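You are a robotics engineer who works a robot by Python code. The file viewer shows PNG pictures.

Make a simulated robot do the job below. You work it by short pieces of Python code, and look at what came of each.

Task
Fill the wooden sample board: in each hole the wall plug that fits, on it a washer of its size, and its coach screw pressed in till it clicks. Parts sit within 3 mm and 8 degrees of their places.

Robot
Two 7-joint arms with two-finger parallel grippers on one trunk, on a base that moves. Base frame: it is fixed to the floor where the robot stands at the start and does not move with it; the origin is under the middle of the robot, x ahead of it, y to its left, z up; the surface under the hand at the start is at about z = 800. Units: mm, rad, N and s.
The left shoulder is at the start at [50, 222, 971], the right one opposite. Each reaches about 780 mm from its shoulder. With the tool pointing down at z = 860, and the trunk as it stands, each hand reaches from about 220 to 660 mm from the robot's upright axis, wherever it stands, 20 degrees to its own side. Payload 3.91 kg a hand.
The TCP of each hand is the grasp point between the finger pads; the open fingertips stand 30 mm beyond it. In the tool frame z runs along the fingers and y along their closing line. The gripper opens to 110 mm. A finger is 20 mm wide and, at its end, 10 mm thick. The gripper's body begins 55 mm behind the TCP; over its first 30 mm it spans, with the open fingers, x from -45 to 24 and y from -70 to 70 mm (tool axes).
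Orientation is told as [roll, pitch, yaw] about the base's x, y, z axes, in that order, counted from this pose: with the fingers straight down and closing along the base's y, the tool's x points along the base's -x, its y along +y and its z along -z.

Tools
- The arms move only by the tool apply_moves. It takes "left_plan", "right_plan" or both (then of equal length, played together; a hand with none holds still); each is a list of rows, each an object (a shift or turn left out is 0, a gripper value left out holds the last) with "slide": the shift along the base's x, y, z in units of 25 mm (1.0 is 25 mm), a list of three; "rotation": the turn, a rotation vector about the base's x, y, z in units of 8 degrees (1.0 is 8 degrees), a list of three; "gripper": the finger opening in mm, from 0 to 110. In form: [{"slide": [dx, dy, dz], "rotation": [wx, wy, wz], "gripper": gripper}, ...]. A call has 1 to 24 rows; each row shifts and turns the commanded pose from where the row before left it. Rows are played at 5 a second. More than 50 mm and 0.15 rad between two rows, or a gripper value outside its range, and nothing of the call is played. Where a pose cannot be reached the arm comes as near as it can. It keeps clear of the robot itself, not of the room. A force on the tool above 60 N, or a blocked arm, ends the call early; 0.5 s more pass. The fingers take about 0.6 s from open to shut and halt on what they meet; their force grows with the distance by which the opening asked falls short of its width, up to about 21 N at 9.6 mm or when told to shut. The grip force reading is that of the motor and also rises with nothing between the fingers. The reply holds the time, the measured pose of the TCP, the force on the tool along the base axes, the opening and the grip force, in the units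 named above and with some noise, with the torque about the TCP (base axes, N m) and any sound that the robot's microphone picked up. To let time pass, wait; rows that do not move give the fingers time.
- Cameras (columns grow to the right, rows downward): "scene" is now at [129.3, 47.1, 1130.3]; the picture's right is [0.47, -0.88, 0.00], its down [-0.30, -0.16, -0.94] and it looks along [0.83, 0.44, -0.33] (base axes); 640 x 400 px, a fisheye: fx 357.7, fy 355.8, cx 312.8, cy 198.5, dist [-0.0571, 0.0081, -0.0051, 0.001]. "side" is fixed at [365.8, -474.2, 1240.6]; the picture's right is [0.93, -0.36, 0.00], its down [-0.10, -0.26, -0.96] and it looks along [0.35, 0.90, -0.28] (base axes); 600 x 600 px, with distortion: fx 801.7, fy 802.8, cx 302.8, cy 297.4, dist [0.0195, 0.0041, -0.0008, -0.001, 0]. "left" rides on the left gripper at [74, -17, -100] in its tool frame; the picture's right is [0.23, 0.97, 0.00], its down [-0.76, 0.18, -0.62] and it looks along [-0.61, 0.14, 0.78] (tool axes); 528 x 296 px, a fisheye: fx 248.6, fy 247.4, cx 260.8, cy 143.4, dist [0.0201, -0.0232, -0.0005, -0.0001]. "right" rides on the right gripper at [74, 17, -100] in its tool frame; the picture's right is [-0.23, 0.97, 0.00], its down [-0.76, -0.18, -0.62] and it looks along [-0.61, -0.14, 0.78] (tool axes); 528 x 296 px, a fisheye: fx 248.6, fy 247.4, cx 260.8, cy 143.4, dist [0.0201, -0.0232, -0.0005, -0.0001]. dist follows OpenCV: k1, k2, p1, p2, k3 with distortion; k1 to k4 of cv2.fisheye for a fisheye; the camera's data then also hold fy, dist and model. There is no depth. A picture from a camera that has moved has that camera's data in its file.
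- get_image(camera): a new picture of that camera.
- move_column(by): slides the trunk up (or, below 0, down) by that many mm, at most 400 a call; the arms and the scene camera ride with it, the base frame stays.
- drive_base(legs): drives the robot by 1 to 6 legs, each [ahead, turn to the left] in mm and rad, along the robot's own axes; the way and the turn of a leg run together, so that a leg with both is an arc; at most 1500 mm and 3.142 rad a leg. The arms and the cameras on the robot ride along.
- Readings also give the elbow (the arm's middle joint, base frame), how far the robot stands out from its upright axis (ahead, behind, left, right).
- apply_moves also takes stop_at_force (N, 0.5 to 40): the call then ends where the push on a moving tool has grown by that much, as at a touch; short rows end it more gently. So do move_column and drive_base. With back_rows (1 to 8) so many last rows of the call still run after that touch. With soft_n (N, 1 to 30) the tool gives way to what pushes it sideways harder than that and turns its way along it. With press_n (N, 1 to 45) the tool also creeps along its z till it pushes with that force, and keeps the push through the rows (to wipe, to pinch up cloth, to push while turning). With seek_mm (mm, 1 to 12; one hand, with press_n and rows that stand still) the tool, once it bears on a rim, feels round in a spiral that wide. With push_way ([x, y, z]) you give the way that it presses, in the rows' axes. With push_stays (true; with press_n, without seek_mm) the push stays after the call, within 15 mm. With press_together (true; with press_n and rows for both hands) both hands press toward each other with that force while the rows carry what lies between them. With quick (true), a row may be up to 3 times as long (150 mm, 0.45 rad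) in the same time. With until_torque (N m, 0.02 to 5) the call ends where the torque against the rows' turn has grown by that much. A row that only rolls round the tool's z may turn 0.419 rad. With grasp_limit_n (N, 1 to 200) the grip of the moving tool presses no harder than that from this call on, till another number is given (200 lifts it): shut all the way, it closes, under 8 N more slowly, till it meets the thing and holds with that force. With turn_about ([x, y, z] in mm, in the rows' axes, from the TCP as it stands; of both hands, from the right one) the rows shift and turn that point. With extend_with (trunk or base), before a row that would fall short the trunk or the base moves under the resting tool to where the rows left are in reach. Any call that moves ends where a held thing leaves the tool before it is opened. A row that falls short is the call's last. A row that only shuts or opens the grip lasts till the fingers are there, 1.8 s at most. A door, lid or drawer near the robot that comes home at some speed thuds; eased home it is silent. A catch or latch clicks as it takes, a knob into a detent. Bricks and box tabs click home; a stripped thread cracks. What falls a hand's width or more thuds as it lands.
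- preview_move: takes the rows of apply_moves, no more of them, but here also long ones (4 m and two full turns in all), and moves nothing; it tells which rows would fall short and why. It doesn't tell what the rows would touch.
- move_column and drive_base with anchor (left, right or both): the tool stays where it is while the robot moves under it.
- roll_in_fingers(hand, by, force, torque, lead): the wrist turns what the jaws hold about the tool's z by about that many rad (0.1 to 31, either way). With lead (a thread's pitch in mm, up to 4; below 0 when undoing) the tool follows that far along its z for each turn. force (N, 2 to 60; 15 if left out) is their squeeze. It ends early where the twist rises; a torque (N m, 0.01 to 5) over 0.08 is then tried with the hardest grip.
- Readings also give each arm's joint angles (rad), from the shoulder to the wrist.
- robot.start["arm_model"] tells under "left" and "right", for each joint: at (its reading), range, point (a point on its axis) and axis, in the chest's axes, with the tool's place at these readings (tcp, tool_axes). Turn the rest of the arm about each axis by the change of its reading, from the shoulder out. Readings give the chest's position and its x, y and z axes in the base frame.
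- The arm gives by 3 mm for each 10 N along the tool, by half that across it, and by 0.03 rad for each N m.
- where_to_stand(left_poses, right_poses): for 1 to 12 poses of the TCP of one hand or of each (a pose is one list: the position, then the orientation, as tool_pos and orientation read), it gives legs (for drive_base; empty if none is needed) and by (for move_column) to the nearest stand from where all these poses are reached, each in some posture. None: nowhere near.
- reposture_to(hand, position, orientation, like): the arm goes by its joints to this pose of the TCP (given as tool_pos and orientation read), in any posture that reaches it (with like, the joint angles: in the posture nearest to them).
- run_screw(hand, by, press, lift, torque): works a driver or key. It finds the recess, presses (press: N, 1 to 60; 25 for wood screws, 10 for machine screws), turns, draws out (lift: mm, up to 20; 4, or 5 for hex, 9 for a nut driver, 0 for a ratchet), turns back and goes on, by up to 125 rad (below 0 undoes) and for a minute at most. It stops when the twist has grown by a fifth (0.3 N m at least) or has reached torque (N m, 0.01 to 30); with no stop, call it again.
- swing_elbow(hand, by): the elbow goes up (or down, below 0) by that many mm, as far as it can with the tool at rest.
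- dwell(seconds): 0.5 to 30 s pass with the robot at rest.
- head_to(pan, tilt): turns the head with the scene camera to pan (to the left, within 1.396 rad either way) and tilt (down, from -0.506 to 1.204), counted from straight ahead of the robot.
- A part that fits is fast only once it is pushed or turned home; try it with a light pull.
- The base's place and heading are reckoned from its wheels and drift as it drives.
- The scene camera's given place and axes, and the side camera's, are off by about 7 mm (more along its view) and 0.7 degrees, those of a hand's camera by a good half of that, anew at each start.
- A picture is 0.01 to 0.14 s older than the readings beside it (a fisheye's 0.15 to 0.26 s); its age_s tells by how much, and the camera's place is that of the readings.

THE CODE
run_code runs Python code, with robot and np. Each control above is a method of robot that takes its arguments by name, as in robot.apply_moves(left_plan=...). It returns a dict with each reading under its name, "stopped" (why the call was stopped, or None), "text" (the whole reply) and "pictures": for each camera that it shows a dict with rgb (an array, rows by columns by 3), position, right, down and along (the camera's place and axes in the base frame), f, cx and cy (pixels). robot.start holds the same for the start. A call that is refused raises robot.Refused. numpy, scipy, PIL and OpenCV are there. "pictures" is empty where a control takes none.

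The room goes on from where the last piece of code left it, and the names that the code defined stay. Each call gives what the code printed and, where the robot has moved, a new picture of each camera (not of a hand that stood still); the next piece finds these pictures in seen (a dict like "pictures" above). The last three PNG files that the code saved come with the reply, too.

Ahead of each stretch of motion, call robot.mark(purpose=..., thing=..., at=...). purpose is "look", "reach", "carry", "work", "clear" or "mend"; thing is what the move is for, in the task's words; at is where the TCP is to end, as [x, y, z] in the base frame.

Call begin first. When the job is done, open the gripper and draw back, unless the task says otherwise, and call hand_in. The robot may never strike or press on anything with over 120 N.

Request:
begin()

```text
The code runs in /workdir/runs/start0.
time: 0.0
left_tool_pos: [281.1, 290.0, 1146.5]
left_orientation: [-0.001, -0.001, -0.001]
left_force: [0.1, 0.3, -0.4]
left_torque: [0.0, 0.03, 0.01]
left_grip_width: 110.1
left_grip_force: 0.3
left_joint angles: [0.026, 2.398, 0.677, 1.597, -0.6, 2.011, -2.583]
left_elbow: [61.4, 417.5, 1197.7]
right_tool_pos: [401.2, 42.5, 1092.7]
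right_orientation: [0.0, 0.0, -0.001]
right_force: [0.3, -0.5, 0.1]
right_torque: [-0.01, -0.01, -0.02]
right_grip_width: 109.7
right_grip_force: 0.0
right_joint angles: [2.215, -0.054, -1.412, 0.949, 2.068, -2.011, 1.171]
right_elbow: [284.6, -185.3, 1152.4]
trunk travel left (down, up): [-213.0, 270.0]
robot x, y, heading: [-7.4, -4.9, -0.001]
stands out: [446.0, 293.0, 489.0, 293.0]
chest position: [-0.7, 0.1, 971.4]
chest axes: [[1.0, 0.0, 0.0], [0.0, 1.0, 0.0], [0.0, 0.0, 1.0]]
head pan, tilt: [0.485, 0.34]
at 0 s; pictures: scene, right, left, side
```

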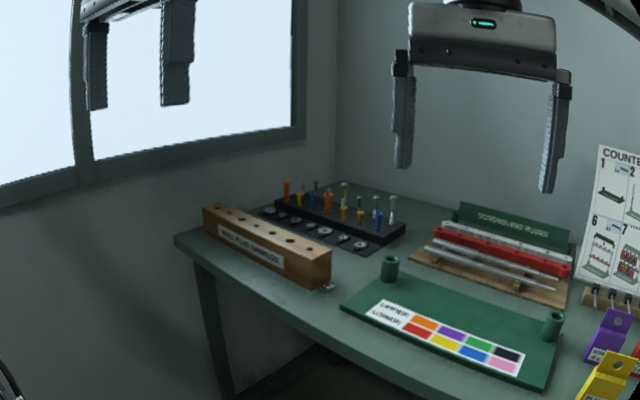

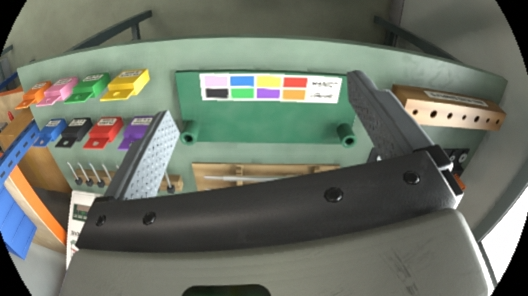

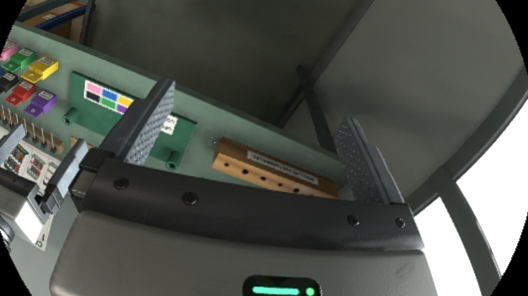

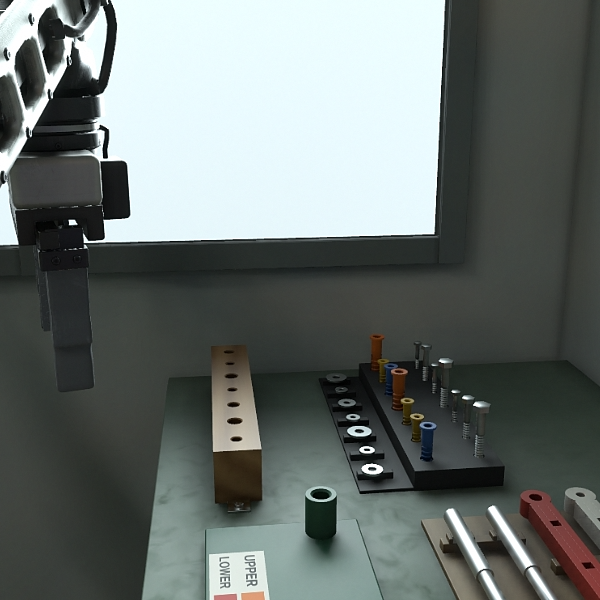

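```python
from PIL import Image
import cv2, os, json
print(robot.start.keys())
print([a for a in dir(robot) if not a.startswith('_')])
for k,v in robot.start['pictures'].items():
    print(k,{a:(b if a!='rgb' else b.shape) for a,b in v.items()})
print(robot.start['arm_model'])
def crop(p,x0,y0,x1,y1,s,name):
    im=p['rgb'] if isinstance(p,dict) else p
    c=cv2.resize(np.ascontiguousarray(im[y0:y1,x0:x1]),None,fx=s,fy=s,interpolation=cv2.INTER_CUBIC)
    Image.fromarray(c).save(name)
P0=robot.start['pictures']
crop(P0['side'],190,310,530,530,4,'a.png')
crop(P0['scene'],180,160,420,310,6,'b.png')
```

```text
dict_keys(['stopped', 'text', 'time', 'left_tool_pos', 'left_orientation', 'left_force', 'left_torque', 'left_grip_width', 'left_grip_force', 'left_joint angles', 'left_elbow', 'right_tool_pos', 'right_orientation', 'right_force', 'right_torque', 'right_grip_width', 'right_grip_force', 'right_joint angles', 'right_elbow', 'trunk travel left (down, up)', 'robot x, y, heading', 'stands out', 'chest position', 'chest axes', 'head pan, tilt', 'pictures', 'arm_model'])
['Refused', 'start']
scene {'position': array([ 129.3,   47.1, 1130.3]), 'right': array([ 0.4664, -0.8846,  0.    ]), 'down': array([-0.2957, -0.1559, -0.9425]), 'along': array([ 0.8337,  0.4396, -0.3342]), 'f': 357.7, 'cx': 312.8, 'cy': 198.5, 'fy': 355.8, 'dist': array([-0.0571,  0.0081, -0.0051,  0.001 ]), 'model': 'fisheye', 'age_s': 0.184, 'rgb': (400, 640, 3)}
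right {'position': array([ 327.6,   59.9, 1193.2]), 'right': array([ 2.270e-01,  9.739e-01, -9.000e-04]), 'down': array([ 0.7612, -0.1768,  0.6239]), 'along': array([ 0.6075, -0.1423, -0.7815]), 'f': 248.6, 'cx': 260.8, 'cy': 143.4, 'fy': 247.4, 'dist': array([ 0.0201, -0.0232, -0.0005, -0.0001]), 'model': 'fisheye', 'age_s': 0.22, 'rgb': (296, 528, 3)}
left {'position': array([ 206.2,  272.3, 1247. ]), 'right': array([-2.273e-01,  9.738e-01, -5.000e-04]), 'down': array([0.7612, 0.178 , 0.6235]), 'along': array([ 0.6073,  0.1414, -0.7818]), 'f': 248.6, 'cx': 260.8, 'cy': 143.4, 'fy': 247.4, 'dist': array([ 0.0201, -0.0232, -0.0005, -0.0001]), 'model': 'fisheye', 'age_s': 0.231, 'rgb': (296, 528, 3)}
side {'position': array([ 365.8, -474.2, 1240.6]), 'right': array([ 0.9318, -0.363 ,  0.    ]), 'down': array([-0.1006, -0.2582, -0.9608]), 'along': array([ 0.3488,  0.8953, -0.2771]), 'f': 801.7, 'cx': 302.8, 'cy': 297.4, 'fy': 802.8, 'dist': array([ 0.0195,  0.0041, -0.0008, -0.001 ,  0.    ]), 'model': 'radial', 'age_s': 0.015, 'rgb': (600, 600, 3)}
{'left': {'at': [0.02618, 2.39773, 0.67754, 1.59698, -0.59987, 2.00992, -2.58379], 'range': [[-1.15192, 2.96706], [-0.40143, 2.56563], [-2.56563, 2.56563], [0.03491, 2.51327], [-2.86234, 2.86234], [-2.00713, 2.00713], [-3.00197, 3.00197]], 'point': [[50.0, 157.8, 0.0], [50.0, 222.2, 0.0], [48.3, 282.7, 65.7], [59.6, 414.5, 227.8], [130.4, 383.7, 282.0], [280.8, 289.9, 365.3], [280.8, 289.9, 310.3]], 'axis': [[0.0, -1.0, 0.0], [0.9997, 0.0, 0.0263], [0.0193, -0.6771, -0.7357], [0.6405, 0.5734, -0.5109], [-0.7679, 0.4789, -0.4253], [0.5291, 0.8485, 0.0], [-0.0002, 0.0001, 1.0]], 'slides': [False, False, False, False, False, False, False], 'tcp': [280.8, 289.9, 175.3], 'tool_axes': [[-1.0, -0.0003, -0.0002], [-0.0003, 1.0, -0.0001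], [0.0002, -0.0001, -1.0]]}, 'right': {'at': [2.2143, -0.05428, -1.41215, 0.94963, 2.06891, -2.00992, 1.17024], 'range': [[-1.15192, 2.96706], [-0.40143, 2.56563], [-2.56563, 2.56563], [0.03491, 2.51327], [-2.86234, 2.86234], [-2.00713, 2.00713], [-3.00197, 3.00197]], 'point': [[50.0, -157.8, 0.0], [50.0, -222.2, 0.0], [121.3, -217.4, 53.5], [285.0, -186.4, 180.2], [332.1, -120.2, 228.0], [401.2, 43.0, 311.3], [401.2, 43.0, 256.3]], 'axis': [[0.0, -1.0, 0.0], [0.6, 0.0, -0.8], [0.7988, 0.0542, 0.5992], [-0.5857, -0.1577, 0.7951], [0.3529, 0.8334, 0.4253], [0.9208, -0.39, 0.0], [0.0, 0.0, -1.0]], 'slides': [False, False, False, False, False, False, False], 'tcp': [401.2, 43.1, 121.3], 'tool_axes': [[-1.0, 0.0001, 0.0], [0.0001, 1.0, 0.0], [0.0, 0.0, -1.0]]}}
at 0 s; pictures: a.png, b.png
```

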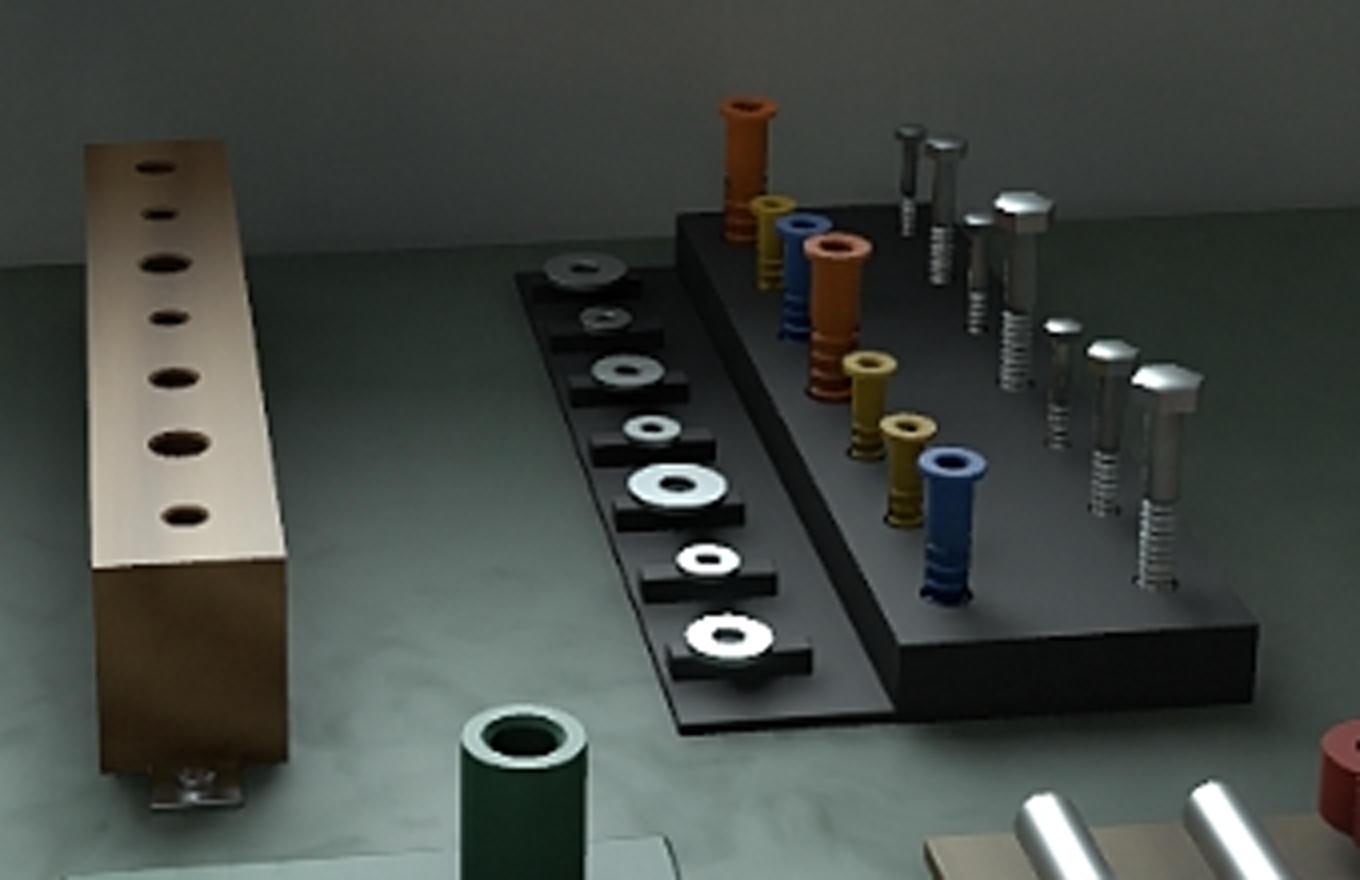

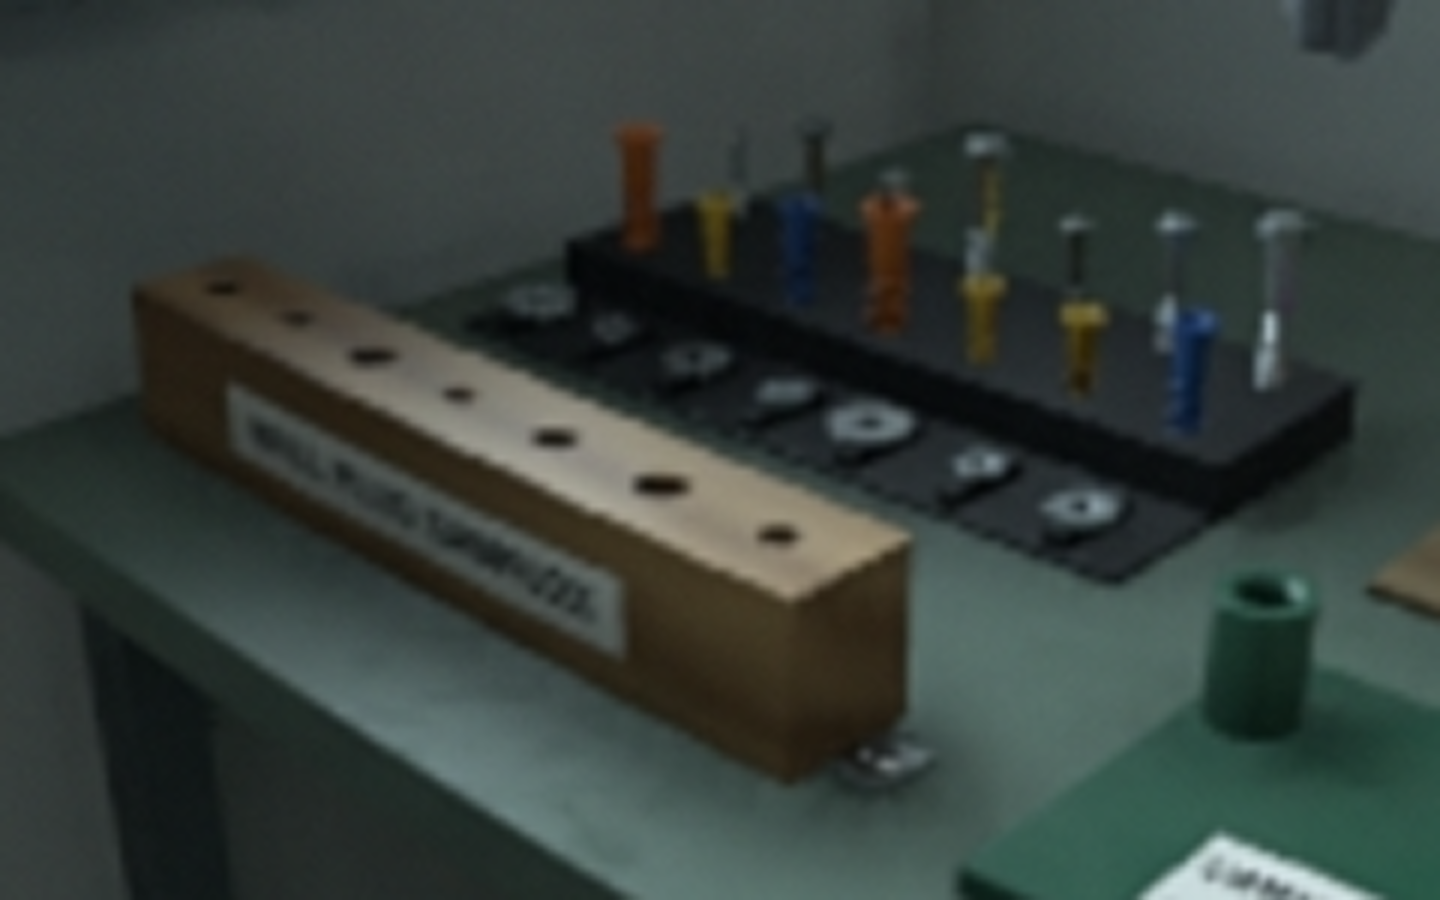

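```python
import time
def grab(cam,n=6):
    ps=[]
    for i in range(n):
        r=robot.get_image(camera=cam)
        ps.append(r['pictures'][cam])
    p=dict(ps[-1])
    p['rgbf']=np.mean([q['rgb'].astype(np.float32) for q in ps],0)
    p['rgb']=np.clip(p['rgbf']+.5,0,255).astype(np.uint8)
    for k in ['position','right','down','along']:
        p[k]=np.mean([q[k] for q in ps],0)
    p['r']={k:v for k,v in r.items() if k!='pictures'}
    p['all']=ps
    return p
t=time.time()
S0=grab('side',12); C0=grab('scene',12); L0=grab('left',8); R0=grab('right',8)
print(time.time()-t)
print(S0['r'])
print([q['position'] for q in L0['all']],[q['along'] for q in L0['all']])
print([q['position'] for q in C0['all']])
def crop(p,x0,y0,x1,y1,s,name,gam=1.0,pts=None):
    im=(p['rgbf'] if 'rgbf' in p else p['rgb']) if isinstance(p,dict) else p
    im=im.astype(np.float32)
    M=np.array([[s,0,-(x0-0.5)*s-0.5],[0,s,-(y0-0.5)*s-0.5]],float)
    c=cv2.warpAffine(im,M,(int((x1-x0)*s),int((y1-y0)*s)),flags=cv2.INTER_CUBIC)
    c=(np.clip(c/255,0,1)**gam*255).astype(np.uint8)
    if pts is not None:
        for q in np.array(pts).reshape(-1,2):
            if np.all(np.isfinite(q)):
                u=M@np.array([q[0],q[1],1]); cv2.circle(c,(int(round(u[0])),int(round(u[1]))),1,(255,0,255),-1)
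    if name: Image.fromarray(c).save(name)
    return c
crop(S0,200,330,290,520,7,'a.png',0.7)
crop(S0,310,325,510,500,7,'b.png',0.6)
crop(C0,195,170,415,300,7,'c.png',0.7);
```

```text
21.004653215408325
{'stopped': None, 'text': 'taken', 'taken': ''}
[array([ 206.2,  272.3, 1247. ]), array([ 206.2,  272.3, 1247. ]), array([ 206.2,  272.3, 1247. ]), array([ 206.2,  272.3, 1247. ]), array([ 206.2,  272.3, 1247. ]), array([ 206.2,  272.3, 1247. ]), array([ 206.2,  272.3, 1247. ]), array([ 206.2,  272.3, 1247. ])] [array([ 0.6073,  0.1414, -0.7818]), array([ 0.6073,  0.1414, -0.7818]), array([ 0.6073,  0.1414, -0.7818]), array([ 0.6073,  0.1414, -0.7818]), array([ 0.6073,  0.1414, -0.7818]), array([ 0.6073,  0.1414, -0.7818]), array([ 0.6073,  0.1414, -0.7818]), array([ 0.6073,  0.1414, -0.7818])]
[array([ 129.3,   47.1, 1130.3]), array([ 129.3,   47.1, 1130.3]), array([ 129.3,   47.1, 1130.3]), array([ 129.3,   47.1, 1130.3]), array([ 129.3,   47.1, 1130.3]), array([ 129.3,   47.1, 1130.3]), array([ 129.3,   47.1, 1130.3]), array([ 129.3,   47.1, 1130.3]), array([ 129.3,   47.1, 1130.3]), array([ 129.3,   47.1, 1130.3]), array([ 129.3,   47.1, 1130.3]), array([ 129.3,   47.1, 1130.3])]
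at 0 s; pictures: a.png, b.png, c.png
```

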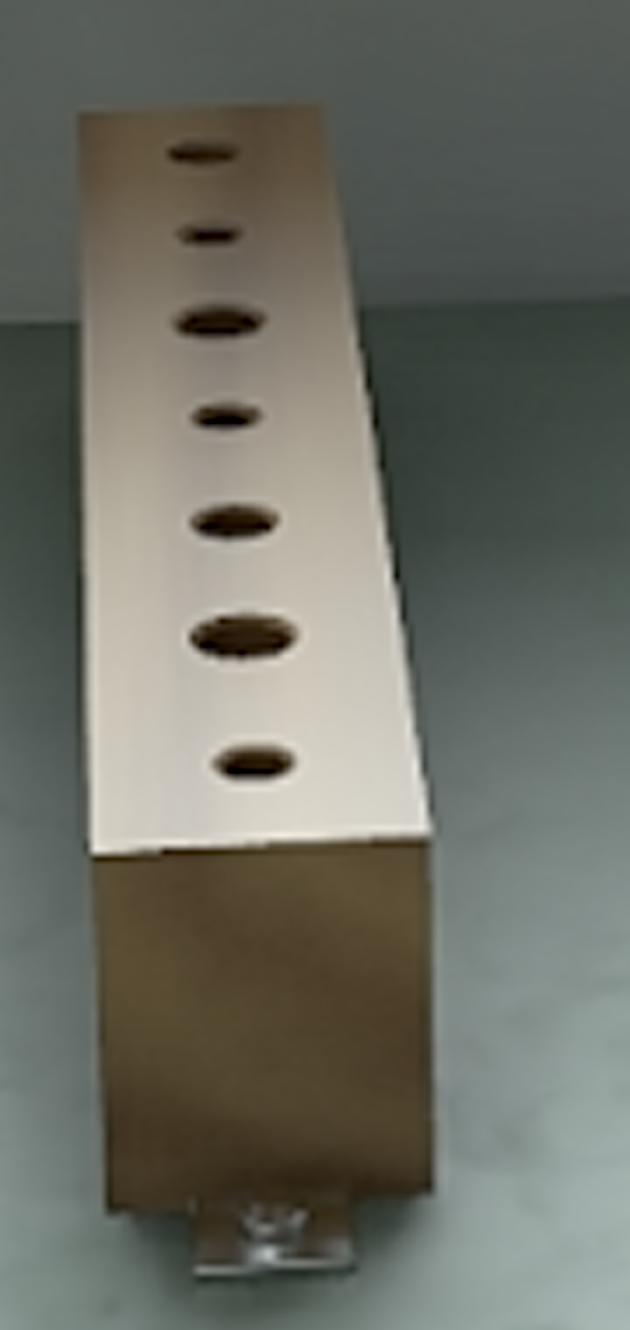

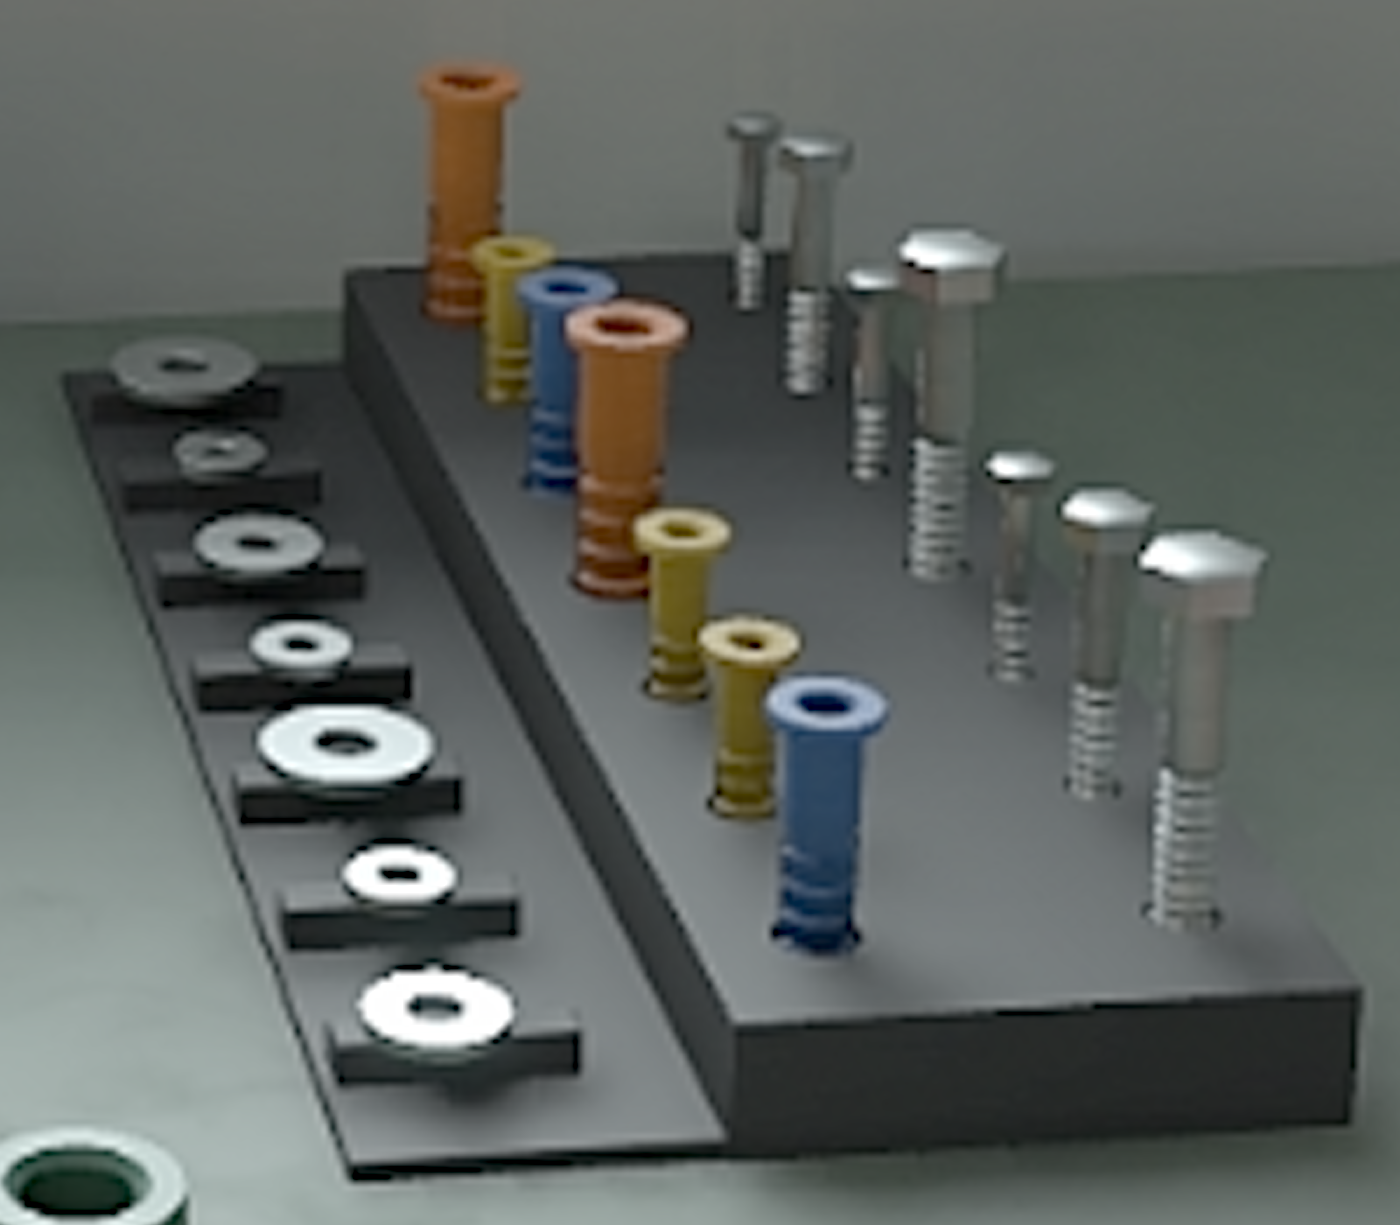

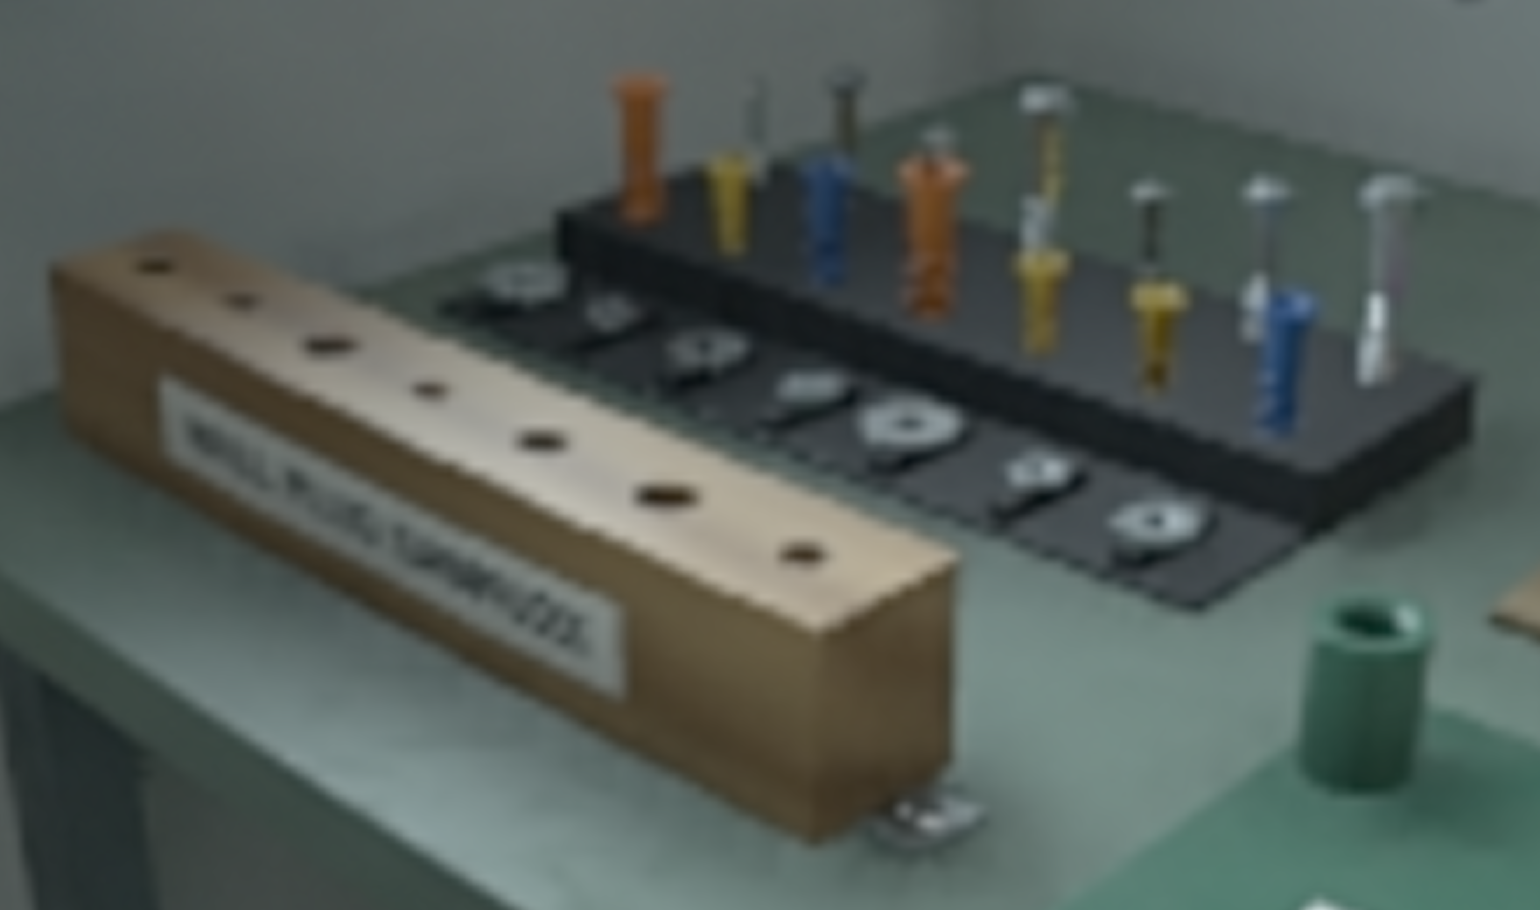

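```python
from scipy.spatial.transform import Rotation as Rot
from scipy.optimize import least_squares
np.set_printoptions(precision=2,suppress=True,linewidth=160)
def camR(p):
    M=np.array([p['right'],p['down'],p['along']]).T
    u,_,vt=np.linalg.svd(M); return u@vt
def projc(p,X):
    X=np.asarray(X,float); x,y,z=X[...,0],X[...,1],X[...,2]; d=p['dist']
    if p['model']=='fisheye':
        r=np.hypot(x,y)+1e-12; th=np.arctan2(r,z)
        td=th*(1+d[0]*th**2+d[1]*th**4+d[2]*th**6+d[3]*th**8)
        u=td*x/r; v=td*y/r
    else:
        a=x/z;b=y/z;r2=a*a+b*b;k=1+d[0]*r2+d[1]*r2**2+d[4]*r2**3
        u=a*k+2*d[2]*a*b+d[3]*(r2+2*a*a); v=b*k+d[2]*(r2+2*b*b)+2*d[3]*a*b
    return np.stack([p['f']*u+p['cx'],p['fy']*v+p['cy']],-1)
def proj(p,X):
    return projc(p,(np.asarray(X,float)-p['position'])@camR(p))
def rayc(p,uv):
    K=np.array([[p['f'],0,p['cx']],[0,p['fy'],p['cy']],[0,0,1]]); uv=np.asarray(uv,float); sh=uv.shape
    q=uv.reshape(-1,1,2)
    n=cv2.fisheye.undistortPoints(q,K,np.array(p['dist'])) if p['model']=='fisheye' else cv2.undistortPoints(q,K,np.array(p['dist']))
    n=n.reshape(-1,2); d=np.c_[n,np.ones(len(n))]; d/=np.linalg.norm(d,axis=1)[:,None]
    return d.reshape(sh[:-1]+(3,))
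def ray(p,uv): return rayc(p,uv)@camR(p).T
def onz(p,uv,z):
    d=ray(p,uv); return p['position']+d*((z-p['position'][2])/d[...,2])[...,None]
def tri(obs):
    A=np.zeros((3,3));b=np.zeros(3)
    for p,uv in obs:
        d=ray(p,uv);M=np.eye(3)-np.outer(d,d);A+=M;b+=M@p['position']
    X=np.linalg.solve(A,b); return X,np.array([np.linalg.norm(proj(p,X)-uv) for p,uv in obs])
def unc(pts,x0,y0,s): return (np.array(pts,float)+0.5)/s+np.array([x0,y0])-0.5
oS={};oC={}
for i,q in enumerate(unc([(255,762),(244,636),(234,521),(226,416),(218,321),(210,234),(203,153)],200,330,7)): oS['h%d'%i]=q
for k,q in zip(['bn0','bn1','bf0','bf1','bb0','bb1'],unc([(91,854),(432,833),(78,114),(324,102),(108,1215),(434,1190)],200,330,7)): oS[k]=q
for i,q in enumerate(unc([(826,704),(749,641),(682,529),(626,325),(566,287),(514,250),(469,80)],310,325,7)): oS['p%d'%i]=q
for i,q in enumerate(unc([(436,1007),(399,873),(345,742),(301,643),(258,542),(219,450),(184,365)],310,325,7)): oS['w%d'%i]=q
for i,q in enumerate(unc([(1202,558),(1106,508),(1020,464),(950,250),(876,278),(815,148),(753,123)],310,325,7)): oS['s%d'%i]=q
for k,q in zip(['rn0','rn1','rf0','m0'],unc([(735,1023),(1360,987),(345,271),(352,1166)],310,325,7)): oS[k]=q
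for i,q in enumerate(unc([(802,554),(666,495),(541,441),(429,390),(329,345),(238,302),(154,265)],195,170,7)): oC['h%d'%i]=q
for k,q in zip(['bn0','bn1','bf0','bf1','bb0','bb1'],unc([(822,633),(960,556),(50,268),(178,228),(818,848),(950,765)],195,170,7)): oC[k]=q
for i,q in enumerate(unc([(1290,300),(1160,293),(1042,261),(933,168),(828,164),(730,163),(639,84)],195,170,7)): oC['p%d'%i]=q
for i,q in enumerate(unc([(1157,520),(1036,468),(909,423),(809,385),(705,347),(610,310),(524,279)],195,170,7)): oC['w%d'%i]=q
for i,q in enumerate(unc([(1391,186),(1266,187),(1150,189),(1045,96),(938,134),(846,77),(757,81)],195,170,7)): oC['s%d'%i]=q
for k,q in zip(['rn0','rn1','rf0','m0'],unc([(1318,482),(1478,378),(556,214),(1196,608)],195,170,7)): oC[k]=q
X0={}
for k in oS:
    X,e=tri([(S0,oS[k]),(C0,oC[k])]);X0[k]=X;print(k,X,e)
crop(L0,195,125,355,210,9,'a.png',0.8);crop(R0,375,70,520,190,9,'b.png',0.8);
```

```text
h0 [588.2  295.36 853.96] [2.8 1.8]
h1 [599.52 339.55 854.35] [2.67 1.72]
h2 [611.03 384.41 854.47] [2.5  1.62]
h3 [622.71 429.01 854.85] [2.47 1.61]
h4 [634.05 472.95 855.12] [2.34 1.52]
h5 [645.3  516.89 855.66] [2.46 1.59]
h6 [656.93 562.02 855.47] [2.29 1.47]
bn0 [555.99 273.01 854.56] [2.73 1.78]
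bn1 [606.26 262.83 853.34] [2.5  1.56]
bf0 [638.61 590.85 855.97] [1.81 1.18]
bf1 [687.95 579.68 855.67] [1.63 1.03]
bb0 [557.72 274.98 793.33] [3.48 2.13]
bb1 [606.43 263.91 792.94] [3.14 1.86]
p0 [795.36 242.75 856.17] [1.68 0.89]
p1 [807.16 288.29 845.94] [1.69 0.91]
p2 [818.54 333.05 845.64] [0.98 0.54]
p3 [830.09 377.41 866.44] [1.06 0.59]
p4 [841.09 421.89 857.01] [1.4  0.78]
p5 [853.27 467.44 846.77] [1.21 0.68]
p6 [864.61 511.82 866.97] [1.09 0.62]
w0 [736.04 259.95 805.62] [1.81 0.99]
w1 [750.71 304.25 806.17] [1.97 1.09]
w2 [763.17 352.55 806.29] [1.52 0.86]
w3 [773.11 392.89 806.86] [1.63 0.93]
w4 [784.8  438.2  806.81] [1.55 0.89]
w5 [796.29 482.71 807.22] [1.7  0.98]
w6 [807.55 526.28 807.23] [1.35 0.79]
s0 [855.64 229.82 876.46] [1.11 0.56]
s1 [867.11 274.86 865.3 ] [1.01 0.52]
s2 [878.38 319.32 854.06] [0.83 0.43]
s3 [889.02 363.09 877.67] [0.79 0.42]
s4 [901.85 409.62 853.5 ] [0.47 0.25]
s5 [911.95 451.86 865.59] [0.97 0.53]
s6 [922.59 495.46 855.22] [0.87 0.47]
rn0 [769.42 222.6  813.07] [0.27 0.14]
rn1 [868.92 198.4  812.21] [0.25 0.12]
rf0 [851.37 541.44 816.05] [0.92 0.52]
m0 [711.05 237.92 793.99] [2.02 1.09]
at 0 s; pictures: a.png, b.png
```

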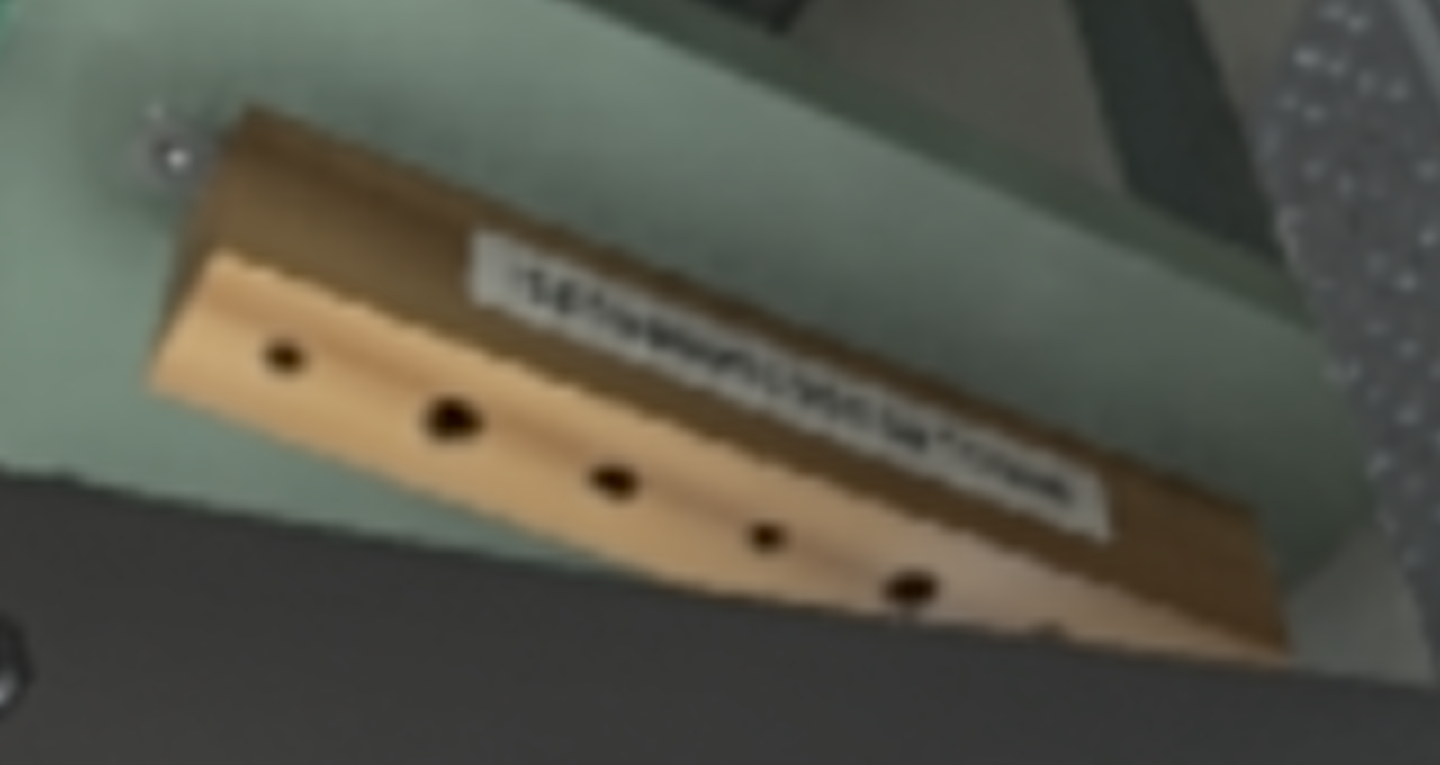

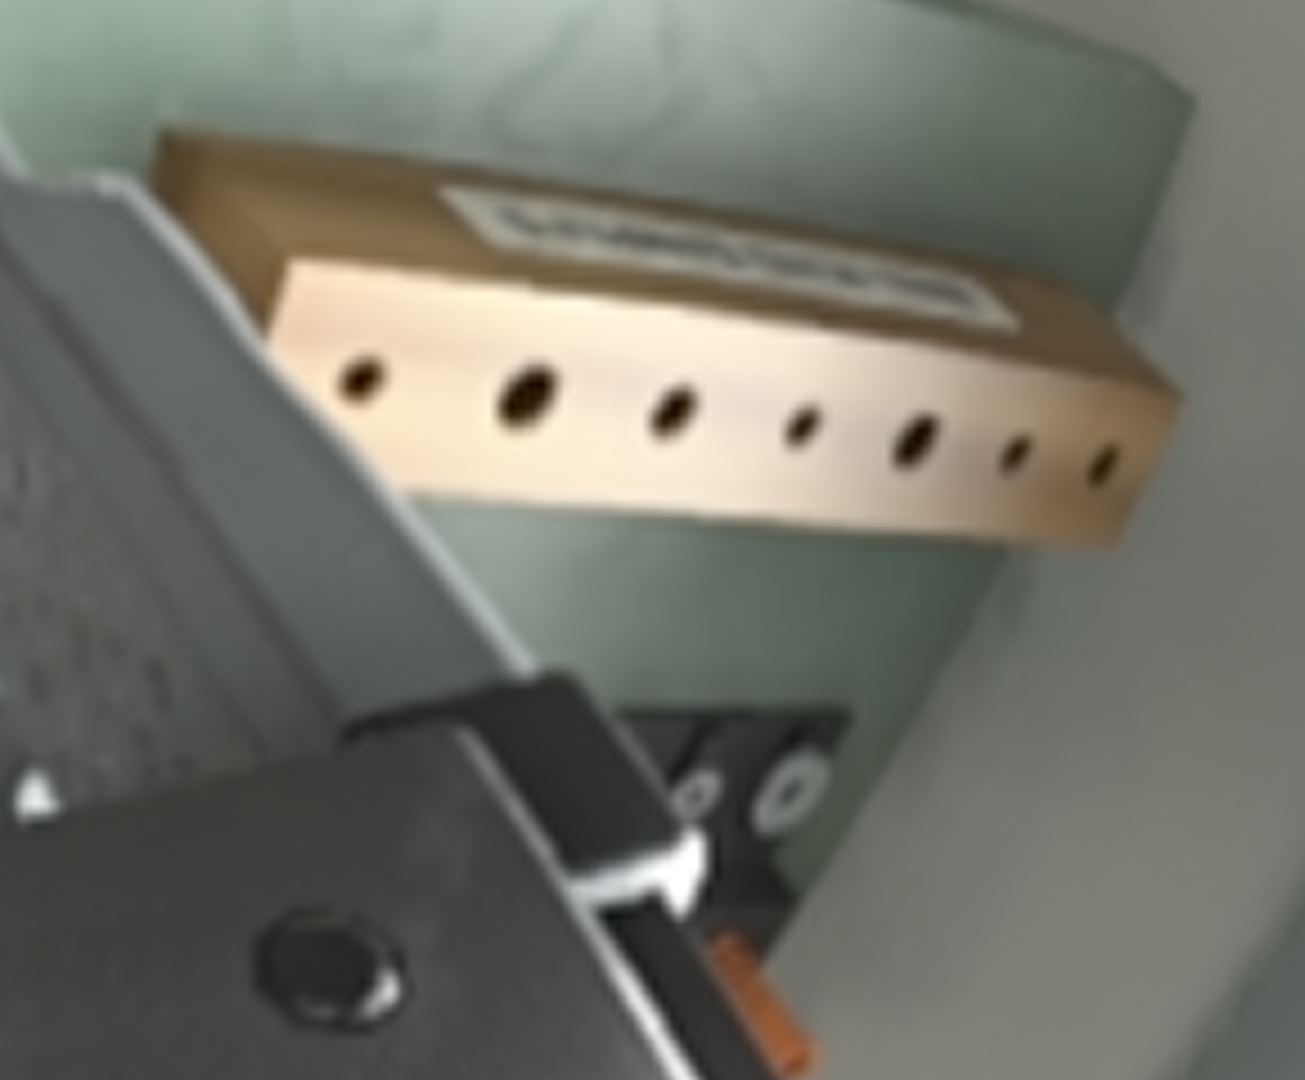

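```python
TH=-np.arctan2(*(X0['h6']-X0['h0'])[:2]); print(TH)
def T(X,th=None):
    th=TH if th is None else th
    X=np.asarray(X,float); c,s=np.cos(th),np.sin(th)
    return np.stack([c*X[...,0]+s*X[...,1],-s*X[...,0]+c*X[...,1],X[...,2]],-1)
def B(U): return T(U,-TH)
for k in X0: print(k,T(X0[k]))
print('table corners',T(onz(C0,[(174,236),(347,180),(300,315),(480,398)],793)))
print('window inner corner',[ (T(x),e) for x,e in [tri([(S0,(436,235)),(C0,(290,125))]),tri([(S0,(473,262)),(C0,(305,141))])]])
crop(L0,0,0,528,296,3,'a.png',0.6);crop(R0,0,0,528,296,3,'b.png',0.7);crop(C0,0,0,640,400,2.4,'c.png',0.6);
```

```text
-0.2522527514487312
h0 [495.87 432.81 853.96]
h1 [495.8  478.44 854.35]
h2 [495.75 524.75 854.47]
h3 [495.93 570.85 854.85]
h4 [495.94 616.23 855.12]
h5 [495.87 661.59 855.66]
h6 [495.87 708.19 855.47]
bn0 [470.25 403.14 854.56]
bn1 [521.47 405.83 853.34]
bf0 [470.93 731.54 855.97]
bf1 [521.5  733.03 855.67]
bb0 [471.44 405.48 793.33]
bb1 [521.36 406.92 792.94]
p0 [709.6  433.58 856.17]
p1 [709.66 480.62 845.94]
p2 [709.51 526.81 845.64]
p3 [709.63 572.65 866.44]
p4 [709.17 618.46 857.01]
p5 [709.6  665.61 846.77]
p6 [709.51 711.42 866.97]
w0 [647.86 435.43 805.62]
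w1 [651.01 481.99 806.17]
w2 [651.02 531.87 806.29]
w3 [650.58 573.42 806.86]
w4 [650.59 620.21 806.81]
w5 [650.61 666.17 807.22]
w6 [650.64 711.18 807.23]
s0 [771.2  436.1  876.46]
s1 [771.07 482.58 865.3 ]
s2 [770.88 528.44 854.06]
s3 [770.26 573.48 877.67]
s4 [771.08 621.74 853.5 ]
s5 [770.31 665.17 865.59]
s6 [769.74 710.05 855.22]
rn0 [689.51 407.59 813.07]
rn1 [791.9  408.99 812.21]
rf0 [689.3  736.79 816.05]
m0 [629.17 407.86 793.99]
table corners [[ 412.86  778.97  793.  ]
 [1030.79  757.67  793.  ]
 [ 415.4   378.14  793.  ]
 [ 420.87   87.12  793.  ]]
window inner corner [(array([818.48, 805.64, 993.3 ]), array([0.87, 0.46])), (array([880.61, 807.31, 943.06]), array([2.66, 1.36]))]
at 0 s; pictures: a.png, b.png, c.png
```

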